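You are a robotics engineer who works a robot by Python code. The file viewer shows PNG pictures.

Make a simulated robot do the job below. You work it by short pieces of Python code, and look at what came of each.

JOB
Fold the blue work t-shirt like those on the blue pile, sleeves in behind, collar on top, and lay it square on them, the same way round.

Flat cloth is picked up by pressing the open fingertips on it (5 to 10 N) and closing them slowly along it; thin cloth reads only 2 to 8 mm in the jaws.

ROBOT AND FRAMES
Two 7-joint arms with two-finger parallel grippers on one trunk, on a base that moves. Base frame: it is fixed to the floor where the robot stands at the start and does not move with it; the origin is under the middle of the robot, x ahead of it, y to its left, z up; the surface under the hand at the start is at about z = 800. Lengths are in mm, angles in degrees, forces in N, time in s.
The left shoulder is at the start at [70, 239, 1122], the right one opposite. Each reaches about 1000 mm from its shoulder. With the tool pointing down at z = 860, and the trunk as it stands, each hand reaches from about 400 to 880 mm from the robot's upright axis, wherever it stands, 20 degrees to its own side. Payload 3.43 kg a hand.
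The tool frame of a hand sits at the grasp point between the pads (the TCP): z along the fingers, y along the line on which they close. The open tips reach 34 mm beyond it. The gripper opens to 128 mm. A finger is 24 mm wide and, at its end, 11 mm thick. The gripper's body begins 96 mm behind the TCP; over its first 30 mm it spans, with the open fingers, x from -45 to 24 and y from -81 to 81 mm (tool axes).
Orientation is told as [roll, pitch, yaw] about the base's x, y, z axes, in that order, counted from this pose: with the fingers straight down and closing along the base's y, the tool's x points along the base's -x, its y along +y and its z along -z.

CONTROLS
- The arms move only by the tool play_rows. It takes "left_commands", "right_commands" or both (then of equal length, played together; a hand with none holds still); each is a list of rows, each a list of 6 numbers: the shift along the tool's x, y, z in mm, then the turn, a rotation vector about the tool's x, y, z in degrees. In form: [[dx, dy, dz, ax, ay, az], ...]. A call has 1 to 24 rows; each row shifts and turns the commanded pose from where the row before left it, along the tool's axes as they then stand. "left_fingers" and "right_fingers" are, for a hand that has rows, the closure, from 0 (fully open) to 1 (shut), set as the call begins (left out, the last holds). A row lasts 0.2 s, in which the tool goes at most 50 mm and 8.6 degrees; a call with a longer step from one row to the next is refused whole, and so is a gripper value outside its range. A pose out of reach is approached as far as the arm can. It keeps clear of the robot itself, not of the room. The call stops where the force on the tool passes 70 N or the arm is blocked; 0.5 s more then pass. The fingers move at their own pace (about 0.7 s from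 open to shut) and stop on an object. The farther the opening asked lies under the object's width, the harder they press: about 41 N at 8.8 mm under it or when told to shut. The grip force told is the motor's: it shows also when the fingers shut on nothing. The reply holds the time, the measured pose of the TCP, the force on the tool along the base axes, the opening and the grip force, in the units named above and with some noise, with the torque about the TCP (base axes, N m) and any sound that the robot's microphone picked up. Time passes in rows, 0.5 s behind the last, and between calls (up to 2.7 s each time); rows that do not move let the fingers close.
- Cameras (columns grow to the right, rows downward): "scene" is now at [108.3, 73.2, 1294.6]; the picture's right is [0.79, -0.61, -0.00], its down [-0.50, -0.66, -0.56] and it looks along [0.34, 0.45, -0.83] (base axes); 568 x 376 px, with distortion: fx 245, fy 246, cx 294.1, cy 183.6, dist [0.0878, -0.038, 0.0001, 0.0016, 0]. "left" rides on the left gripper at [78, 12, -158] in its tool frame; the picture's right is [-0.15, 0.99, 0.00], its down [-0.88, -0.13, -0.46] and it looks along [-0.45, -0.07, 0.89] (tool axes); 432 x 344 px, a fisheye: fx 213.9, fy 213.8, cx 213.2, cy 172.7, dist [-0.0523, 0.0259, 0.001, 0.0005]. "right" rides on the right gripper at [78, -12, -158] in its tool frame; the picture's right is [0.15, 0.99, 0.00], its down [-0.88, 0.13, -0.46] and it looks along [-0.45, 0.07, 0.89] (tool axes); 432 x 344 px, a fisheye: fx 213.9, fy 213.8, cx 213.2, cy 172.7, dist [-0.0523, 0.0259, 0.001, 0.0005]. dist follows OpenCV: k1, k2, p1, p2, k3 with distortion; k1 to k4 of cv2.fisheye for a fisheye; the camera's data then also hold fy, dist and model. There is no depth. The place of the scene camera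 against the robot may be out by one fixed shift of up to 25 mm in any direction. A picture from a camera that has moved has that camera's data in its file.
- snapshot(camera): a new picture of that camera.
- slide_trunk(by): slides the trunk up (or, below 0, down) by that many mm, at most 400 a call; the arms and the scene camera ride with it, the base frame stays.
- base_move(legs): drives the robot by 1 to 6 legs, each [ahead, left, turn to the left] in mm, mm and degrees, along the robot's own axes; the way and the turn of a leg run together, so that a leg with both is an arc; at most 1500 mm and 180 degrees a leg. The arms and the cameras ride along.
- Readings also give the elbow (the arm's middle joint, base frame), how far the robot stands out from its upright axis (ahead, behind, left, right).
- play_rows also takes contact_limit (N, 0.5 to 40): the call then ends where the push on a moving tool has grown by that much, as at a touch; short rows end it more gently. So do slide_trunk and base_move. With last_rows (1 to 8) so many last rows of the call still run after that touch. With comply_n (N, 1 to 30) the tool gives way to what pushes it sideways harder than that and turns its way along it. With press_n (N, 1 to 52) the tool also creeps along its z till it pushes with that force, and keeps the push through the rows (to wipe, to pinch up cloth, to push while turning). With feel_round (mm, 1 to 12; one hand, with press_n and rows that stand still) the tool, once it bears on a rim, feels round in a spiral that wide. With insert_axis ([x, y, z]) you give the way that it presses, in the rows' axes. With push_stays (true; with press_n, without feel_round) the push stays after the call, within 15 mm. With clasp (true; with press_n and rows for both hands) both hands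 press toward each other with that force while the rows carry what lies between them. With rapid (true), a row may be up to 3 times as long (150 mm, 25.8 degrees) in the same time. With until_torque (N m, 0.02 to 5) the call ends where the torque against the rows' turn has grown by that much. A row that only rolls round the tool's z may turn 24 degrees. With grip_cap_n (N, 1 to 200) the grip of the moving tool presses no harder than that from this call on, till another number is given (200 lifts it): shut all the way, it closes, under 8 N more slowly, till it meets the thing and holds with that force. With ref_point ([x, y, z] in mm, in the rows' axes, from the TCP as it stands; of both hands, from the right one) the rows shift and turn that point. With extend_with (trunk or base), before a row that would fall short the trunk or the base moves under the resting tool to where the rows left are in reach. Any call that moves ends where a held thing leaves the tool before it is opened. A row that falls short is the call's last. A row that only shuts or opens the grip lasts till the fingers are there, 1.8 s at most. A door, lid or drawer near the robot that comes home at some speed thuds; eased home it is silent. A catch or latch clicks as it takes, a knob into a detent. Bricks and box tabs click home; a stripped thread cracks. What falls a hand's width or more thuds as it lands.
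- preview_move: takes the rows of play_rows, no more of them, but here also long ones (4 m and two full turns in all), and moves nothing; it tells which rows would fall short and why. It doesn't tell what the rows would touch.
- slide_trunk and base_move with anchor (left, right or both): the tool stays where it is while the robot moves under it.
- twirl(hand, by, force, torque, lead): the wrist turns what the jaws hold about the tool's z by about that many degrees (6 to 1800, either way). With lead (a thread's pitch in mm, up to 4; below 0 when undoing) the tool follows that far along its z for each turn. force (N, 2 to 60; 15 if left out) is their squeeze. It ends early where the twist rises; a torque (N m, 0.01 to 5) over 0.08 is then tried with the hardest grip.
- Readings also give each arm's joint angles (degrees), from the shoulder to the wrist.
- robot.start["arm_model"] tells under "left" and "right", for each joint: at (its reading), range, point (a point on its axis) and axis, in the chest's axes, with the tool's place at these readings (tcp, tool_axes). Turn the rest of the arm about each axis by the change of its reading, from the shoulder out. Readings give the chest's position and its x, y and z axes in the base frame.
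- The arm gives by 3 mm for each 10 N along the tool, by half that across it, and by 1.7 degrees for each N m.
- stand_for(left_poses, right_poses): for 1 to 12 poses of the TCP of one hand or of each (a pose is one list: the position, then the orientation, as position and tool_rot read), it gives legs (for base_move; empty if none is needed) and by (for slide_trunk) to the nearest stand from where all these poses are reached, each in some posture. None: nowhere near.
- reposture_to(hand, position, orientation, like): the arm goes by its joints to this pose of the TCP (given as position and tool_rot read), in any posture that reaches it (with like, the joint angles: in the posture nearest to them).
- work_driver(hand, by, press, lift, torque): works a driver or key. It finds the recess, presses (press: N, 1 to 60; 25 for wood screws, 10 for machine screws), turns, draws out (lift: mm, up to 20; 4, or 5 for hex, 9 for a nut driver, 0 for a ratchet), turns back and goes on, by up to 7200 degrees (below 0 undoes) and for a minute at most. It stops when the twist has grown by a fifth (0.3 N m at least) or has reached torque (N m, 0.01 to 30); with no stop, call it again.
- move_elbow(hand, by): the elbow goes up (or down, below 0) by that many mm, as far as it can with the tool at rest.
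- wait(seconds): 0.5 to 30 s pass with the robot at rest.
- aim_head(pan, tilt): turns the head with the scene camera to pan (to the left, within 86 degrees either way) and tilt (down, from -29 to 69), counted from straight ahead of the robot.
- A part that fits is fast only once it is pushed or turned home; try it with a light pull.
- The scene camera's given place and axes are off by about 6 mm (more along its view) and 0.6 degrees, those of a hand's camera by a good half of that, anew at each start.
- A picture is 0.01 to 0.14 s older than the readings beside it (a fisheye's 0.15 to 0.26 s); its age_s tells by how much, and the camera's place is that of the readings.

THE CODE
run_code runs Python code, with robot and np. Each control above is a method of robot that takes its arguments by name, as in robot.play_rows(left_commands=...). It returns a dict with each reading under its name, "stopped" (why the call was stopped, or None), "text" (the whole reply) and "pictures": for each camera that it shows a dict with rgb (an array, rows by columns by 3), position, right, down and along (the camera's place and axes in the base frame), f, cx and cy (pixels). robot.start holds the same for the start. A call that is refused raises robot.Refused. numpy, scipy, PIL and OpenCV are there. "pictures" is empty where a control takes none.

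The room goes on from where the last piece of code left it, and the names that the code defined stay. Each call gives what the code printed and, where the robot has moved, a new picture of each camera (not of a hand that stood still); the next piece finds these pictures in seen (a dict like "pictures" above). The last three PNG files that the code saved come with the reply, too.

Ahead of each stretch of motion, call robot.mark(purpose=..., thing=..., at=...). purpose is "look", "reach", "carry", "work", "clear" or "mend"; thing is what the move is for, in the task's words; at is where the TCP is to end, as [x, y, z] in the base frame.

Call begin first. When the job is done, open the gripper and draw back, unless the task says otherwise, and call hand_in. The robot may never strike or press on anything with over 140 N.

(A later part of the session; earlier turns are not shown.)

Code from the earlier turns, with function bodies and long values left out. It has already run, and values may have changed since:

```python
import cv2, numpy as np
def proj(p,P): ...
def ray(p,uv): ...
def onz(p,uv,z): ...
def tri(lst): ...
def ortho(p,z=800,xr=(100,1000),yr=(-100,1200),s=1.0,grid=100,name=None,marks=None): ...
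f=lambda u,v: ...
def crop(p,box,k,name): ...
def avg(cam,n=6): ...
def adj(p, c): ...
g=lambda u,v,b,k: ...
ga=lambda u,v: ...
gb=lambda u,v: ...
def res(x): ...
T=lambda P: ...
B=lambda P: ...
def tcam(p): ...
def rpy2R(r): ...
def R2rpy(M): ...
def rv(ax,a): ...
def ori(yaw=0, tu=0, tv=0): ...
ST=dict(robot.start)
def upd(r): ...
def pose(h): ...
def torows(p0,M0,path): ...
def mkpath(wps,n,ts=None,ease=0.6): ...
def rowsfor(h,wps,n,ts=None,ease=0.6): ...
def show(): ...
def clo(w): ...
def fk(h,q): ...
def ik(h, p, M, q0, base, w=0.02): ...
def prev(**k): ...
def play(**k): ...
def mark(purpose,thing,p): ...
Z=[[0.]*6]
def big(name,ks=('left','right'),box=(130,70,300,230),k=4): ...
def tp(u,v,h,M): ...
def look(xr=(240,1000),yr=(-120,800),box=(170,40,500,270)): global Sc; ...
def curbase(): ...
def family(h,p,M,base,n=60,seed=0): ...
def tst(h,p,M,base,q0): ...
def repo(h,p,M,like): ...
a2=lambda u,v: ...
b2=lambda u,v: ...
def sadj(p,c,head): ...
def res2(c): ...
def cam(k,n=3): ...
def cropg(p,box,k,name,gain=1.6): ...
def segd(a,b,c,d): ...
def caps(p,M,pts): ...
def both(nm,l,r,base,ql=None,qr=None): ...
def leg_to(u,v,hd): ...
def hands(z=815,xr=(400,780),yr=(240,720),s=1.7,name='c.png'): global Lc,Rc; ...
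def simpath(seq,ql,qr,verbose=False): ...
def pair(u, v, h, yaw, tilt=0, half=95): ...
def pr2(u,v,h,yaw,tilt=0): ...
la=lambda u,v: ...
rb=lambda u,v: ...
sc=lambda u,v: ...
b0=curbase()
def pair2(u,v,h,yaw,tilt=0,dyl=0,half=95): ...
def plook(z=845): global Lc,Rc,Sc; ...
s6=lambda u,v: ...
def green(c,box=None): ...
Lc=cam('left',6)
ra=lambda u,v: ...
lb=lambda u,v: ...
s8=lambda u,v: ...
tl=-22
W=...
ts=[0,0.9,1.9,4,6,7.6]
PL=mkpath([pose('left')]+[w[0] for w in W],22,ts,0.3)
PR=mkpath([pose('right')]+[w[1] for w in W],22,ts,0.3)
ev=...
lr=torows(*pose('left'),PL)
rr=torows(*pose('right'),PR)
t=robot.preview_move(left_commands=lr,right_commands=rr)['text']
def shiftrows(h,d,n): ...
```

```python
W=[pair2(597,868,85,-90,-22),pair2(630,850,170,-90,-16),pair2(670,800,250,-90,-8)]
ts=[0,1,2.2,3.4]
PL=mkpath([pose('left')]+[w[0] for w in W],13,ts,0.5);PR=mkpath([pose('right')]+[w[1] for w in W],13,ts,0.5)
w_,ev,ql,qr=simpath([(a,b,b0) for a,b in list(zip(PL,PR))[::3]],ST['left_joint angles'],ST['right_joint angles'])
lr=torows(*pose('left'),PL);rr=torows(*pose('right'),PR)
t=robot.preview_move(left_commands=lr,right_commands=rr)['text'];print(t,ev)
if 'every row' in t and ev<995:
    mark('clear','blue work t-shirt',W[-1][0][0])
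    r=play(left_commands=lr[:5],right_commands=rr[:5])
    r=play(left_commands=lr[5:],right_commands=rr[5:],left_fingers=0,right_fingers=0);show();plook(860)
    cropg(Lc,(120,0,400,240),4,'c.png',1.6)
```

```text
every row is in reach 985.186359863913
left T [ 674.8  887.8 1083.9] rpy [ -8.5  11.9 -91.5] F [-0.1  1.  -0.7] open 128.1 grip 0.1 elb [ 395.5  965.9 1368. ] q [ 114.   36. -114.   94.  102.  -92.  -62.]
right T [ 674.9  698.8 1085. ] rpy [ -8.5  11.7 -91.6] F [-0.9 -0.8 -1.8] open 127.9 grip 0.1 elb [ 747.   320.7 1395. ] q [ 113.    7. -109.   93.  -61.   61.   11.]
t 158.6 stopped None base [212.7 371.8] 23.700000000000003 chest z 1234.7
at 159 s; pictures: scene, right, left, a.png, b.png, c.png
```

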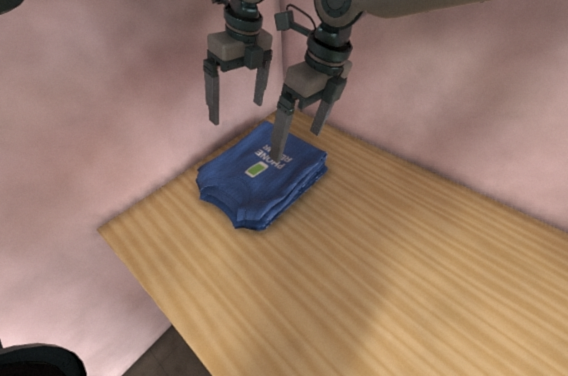

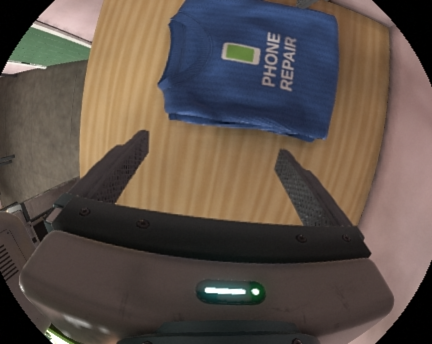

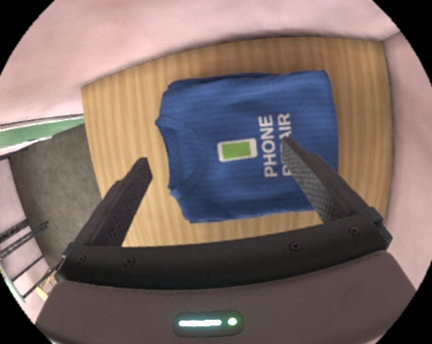

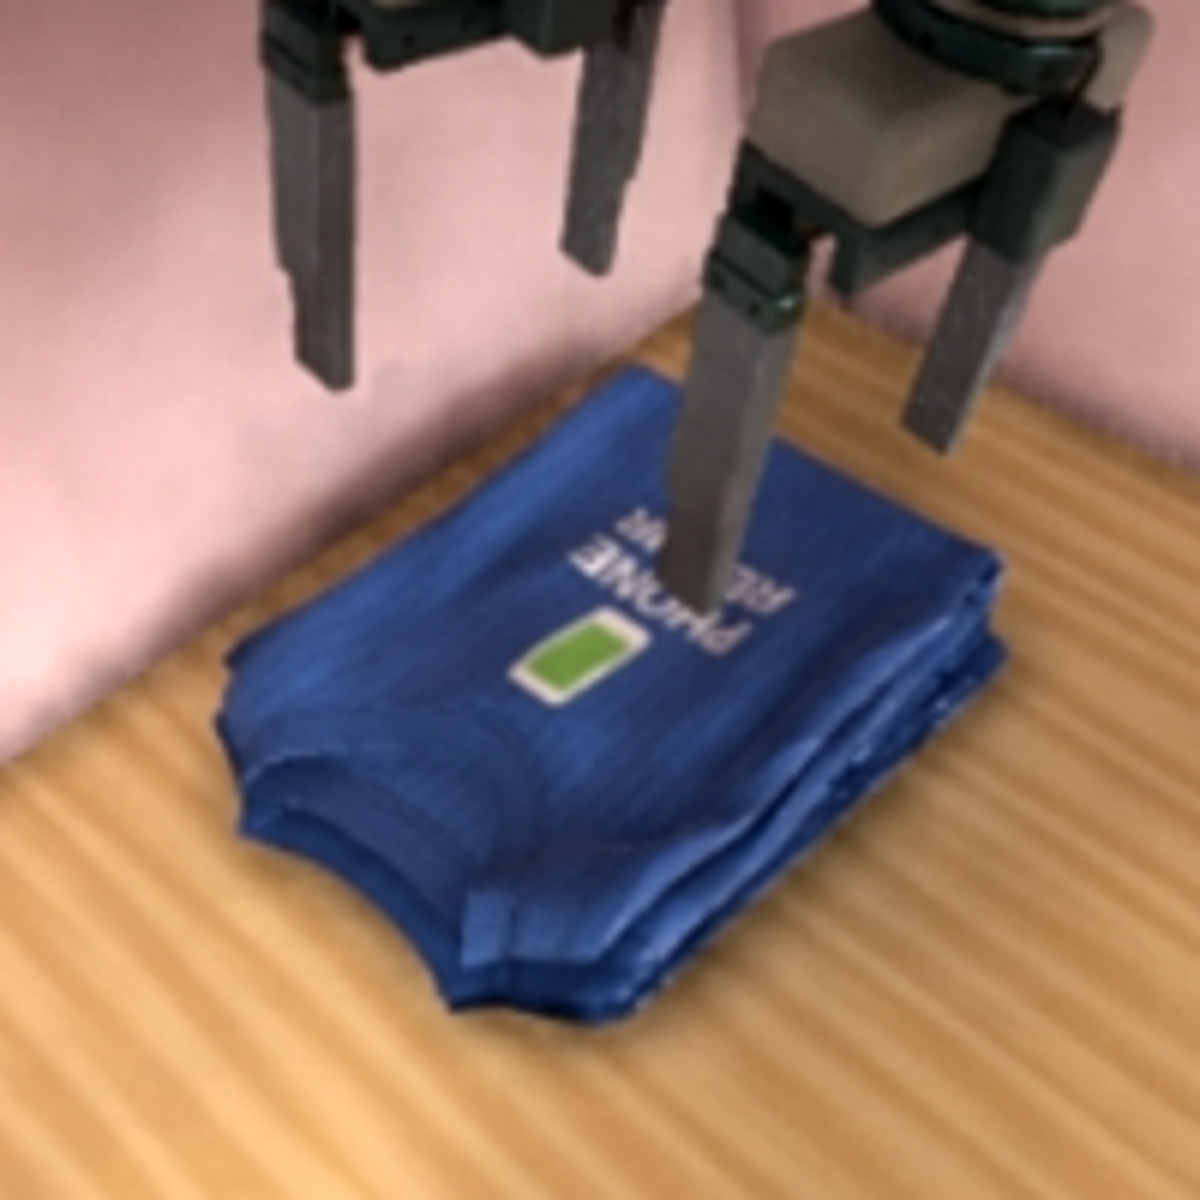

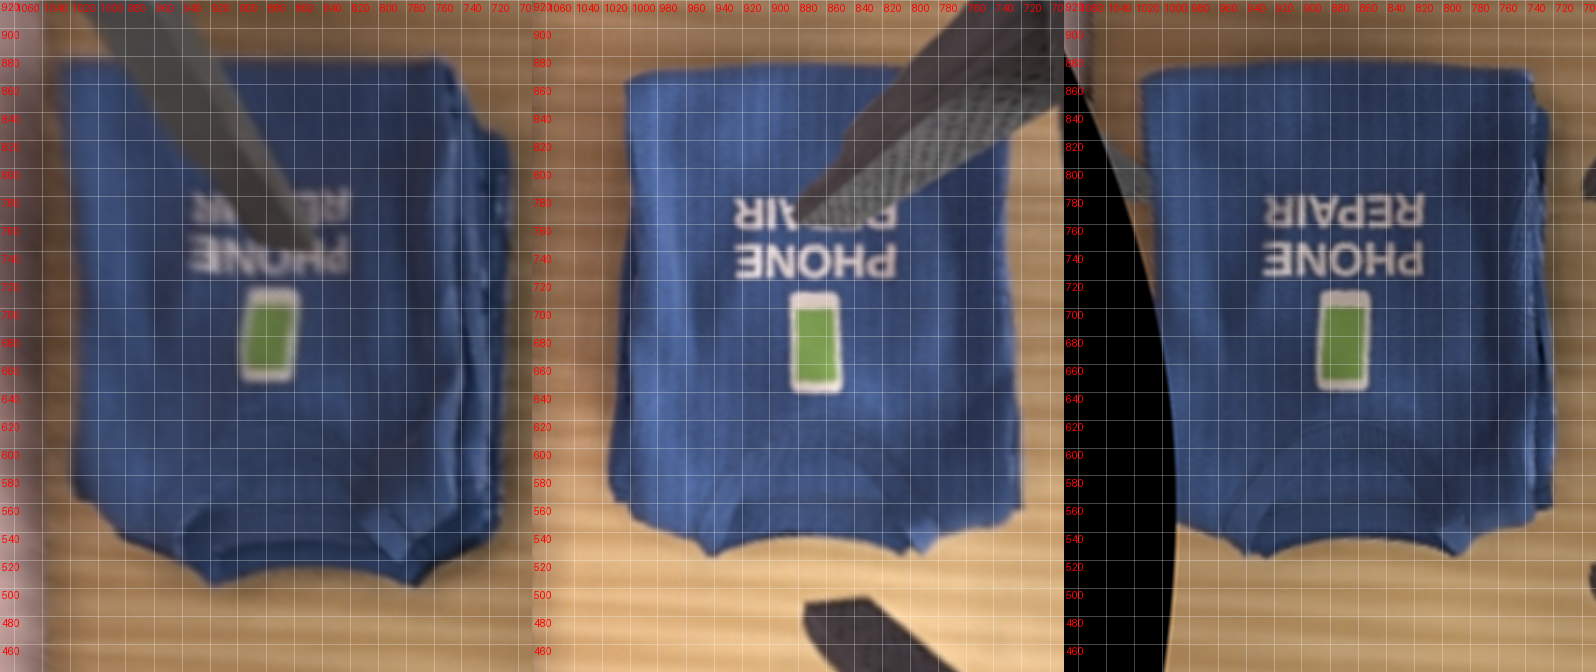

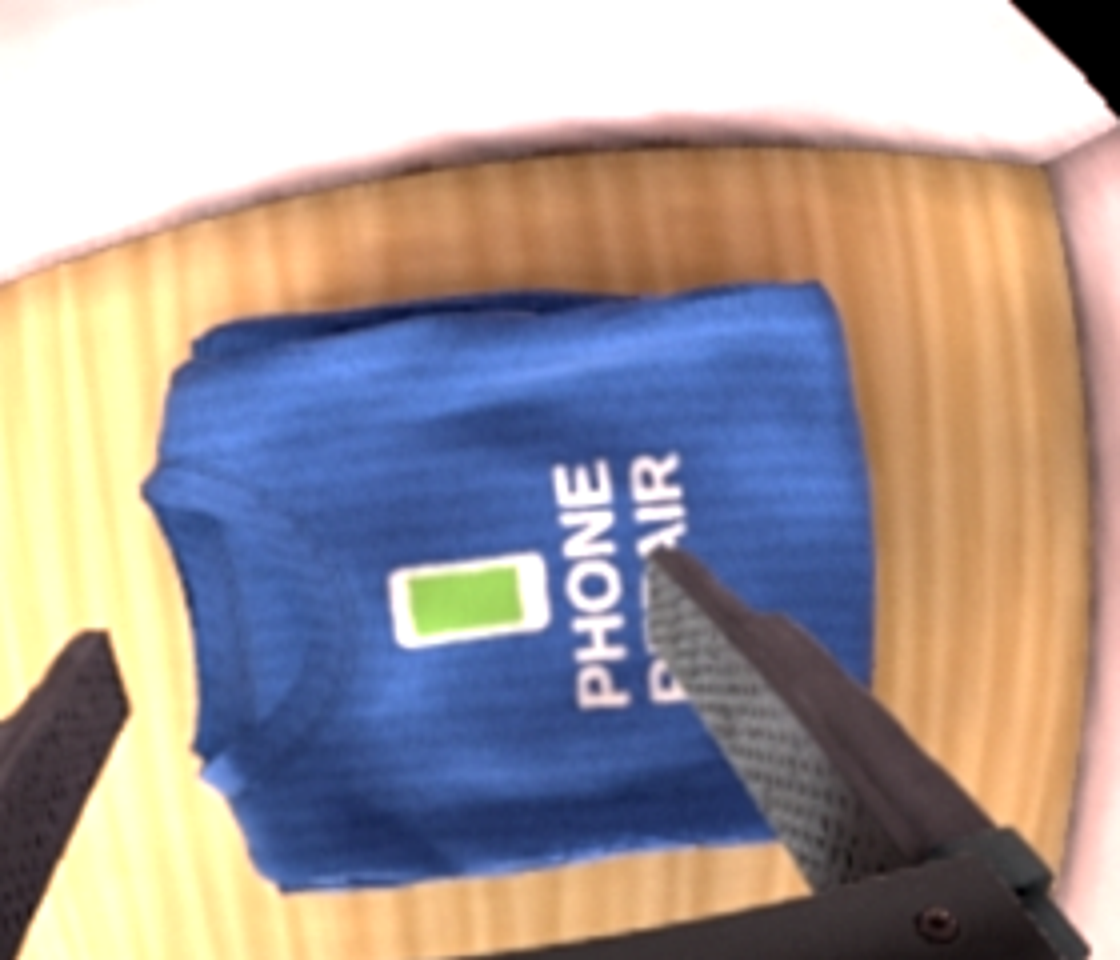

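```python
Sc=cam('scene',10);Lc=cam('left',10);Rc=cam('right',10)
print('logo',tri([(Sc,green(Sc,(200,120,320,220))),(Rc,green(Rc,(180,10,300,110))),(Lc,green(Lc,(190,110,280,190)))]))
from scipy.ndimage import gaussian_filter as gf
def og(c,z):
    a=np.log(np.array(ortho(c,z=z,xr=(500,900),yr=(710,1030),s=1,grid=0)).astype(float).sum(2)+30); a=gf(a,0.8)-gf(a,6); return a
zs=np.arange(830,900,2.);sc_=[]
for z in zs:
    a,b=og(Lc,z),og(Rc,z); sc_.append(gf(a*b,12)/np.sqrt(gf(a*a,12)*gf(b*b,12)+1e-12))
sc_=np.array(sc_);H=zs[sc_.argmax(0)];C=sc_.max(0)
print('v:',list(range(1000,729,-30)))
for u in range(860,539,-40): print(u,[int(H[900-u,1030-v]) if C[900-u,1030-v]>0.45 else '--' for v in range(1000,729,-30)])
cropg(Rc,(150,0,350,150),6,'a.png',1.8);cropg(Sc,(185,110,345,240),8,'b.png',1.9)
```

```text
logo (array([674.3, 869.1, 869.8]), [array([0.7, 0.2]), array([-0.5, -1. ]), array([-0.1,  0. ])])
v: [1000, 970, 940, 910, 880, 850, 820, 790, 760, 730]
860 [884, 884, 898, 894, 890, 894, 872, '--', '--', '--']
820 ['--', 876, 870, 864, 860, '--', '--', '--', '--', '--']
780 ['--', '--', 862, 862, '--', '--', '--', '--', 876, '--']
740 ['--', 862, 866, 864, 862, 862, 864, 868, 876, 878]
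700 ['--', '--', 866, 864, 864, 862, 864, 868, 868, '--']
660 [858, 860, 864, 868, 868, 868, 864, 864, '--', '--']
620 [850, '--', 862, 864, 868, 868, 860, 860, '--', '--']
580 ['--', '--', 864, 858, 854, 854, 856, 864, 874, '--']
540 ['--', '--', 860, 836, 840, 846, 830, 860, 862, 868]
at 159 s; pictures: a.png, b.png
```

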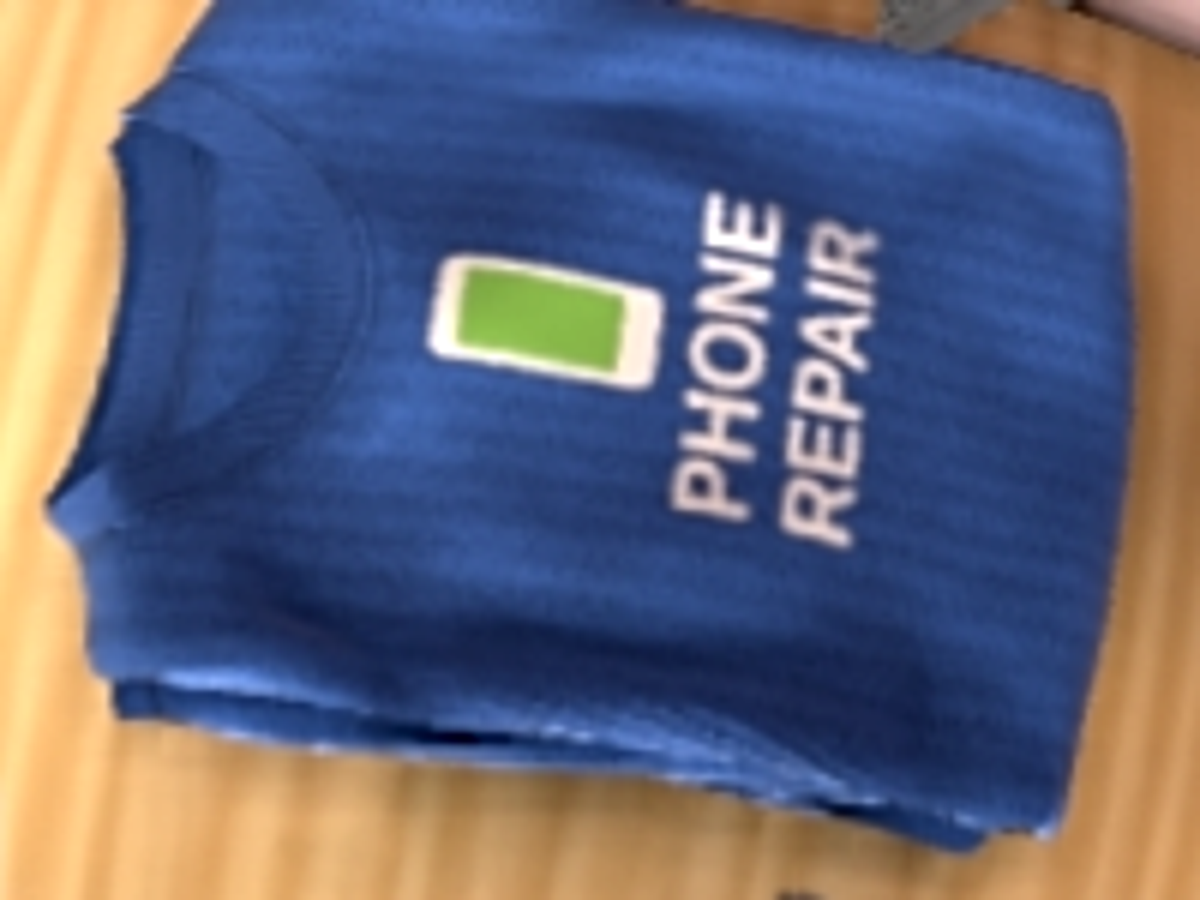

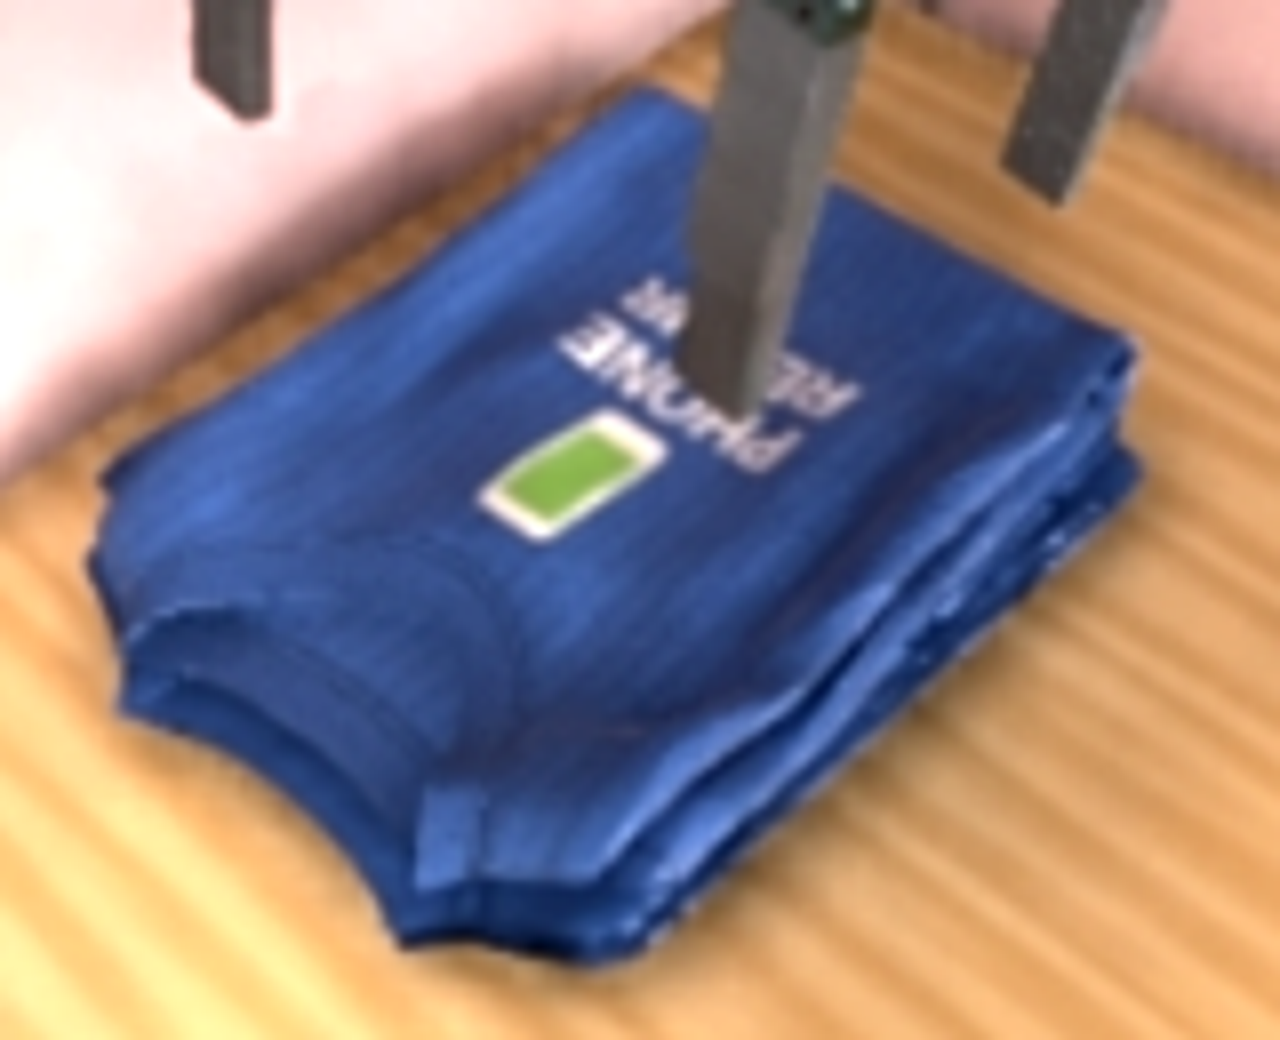

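Request:
hand_in()

```text
Handed in.
```

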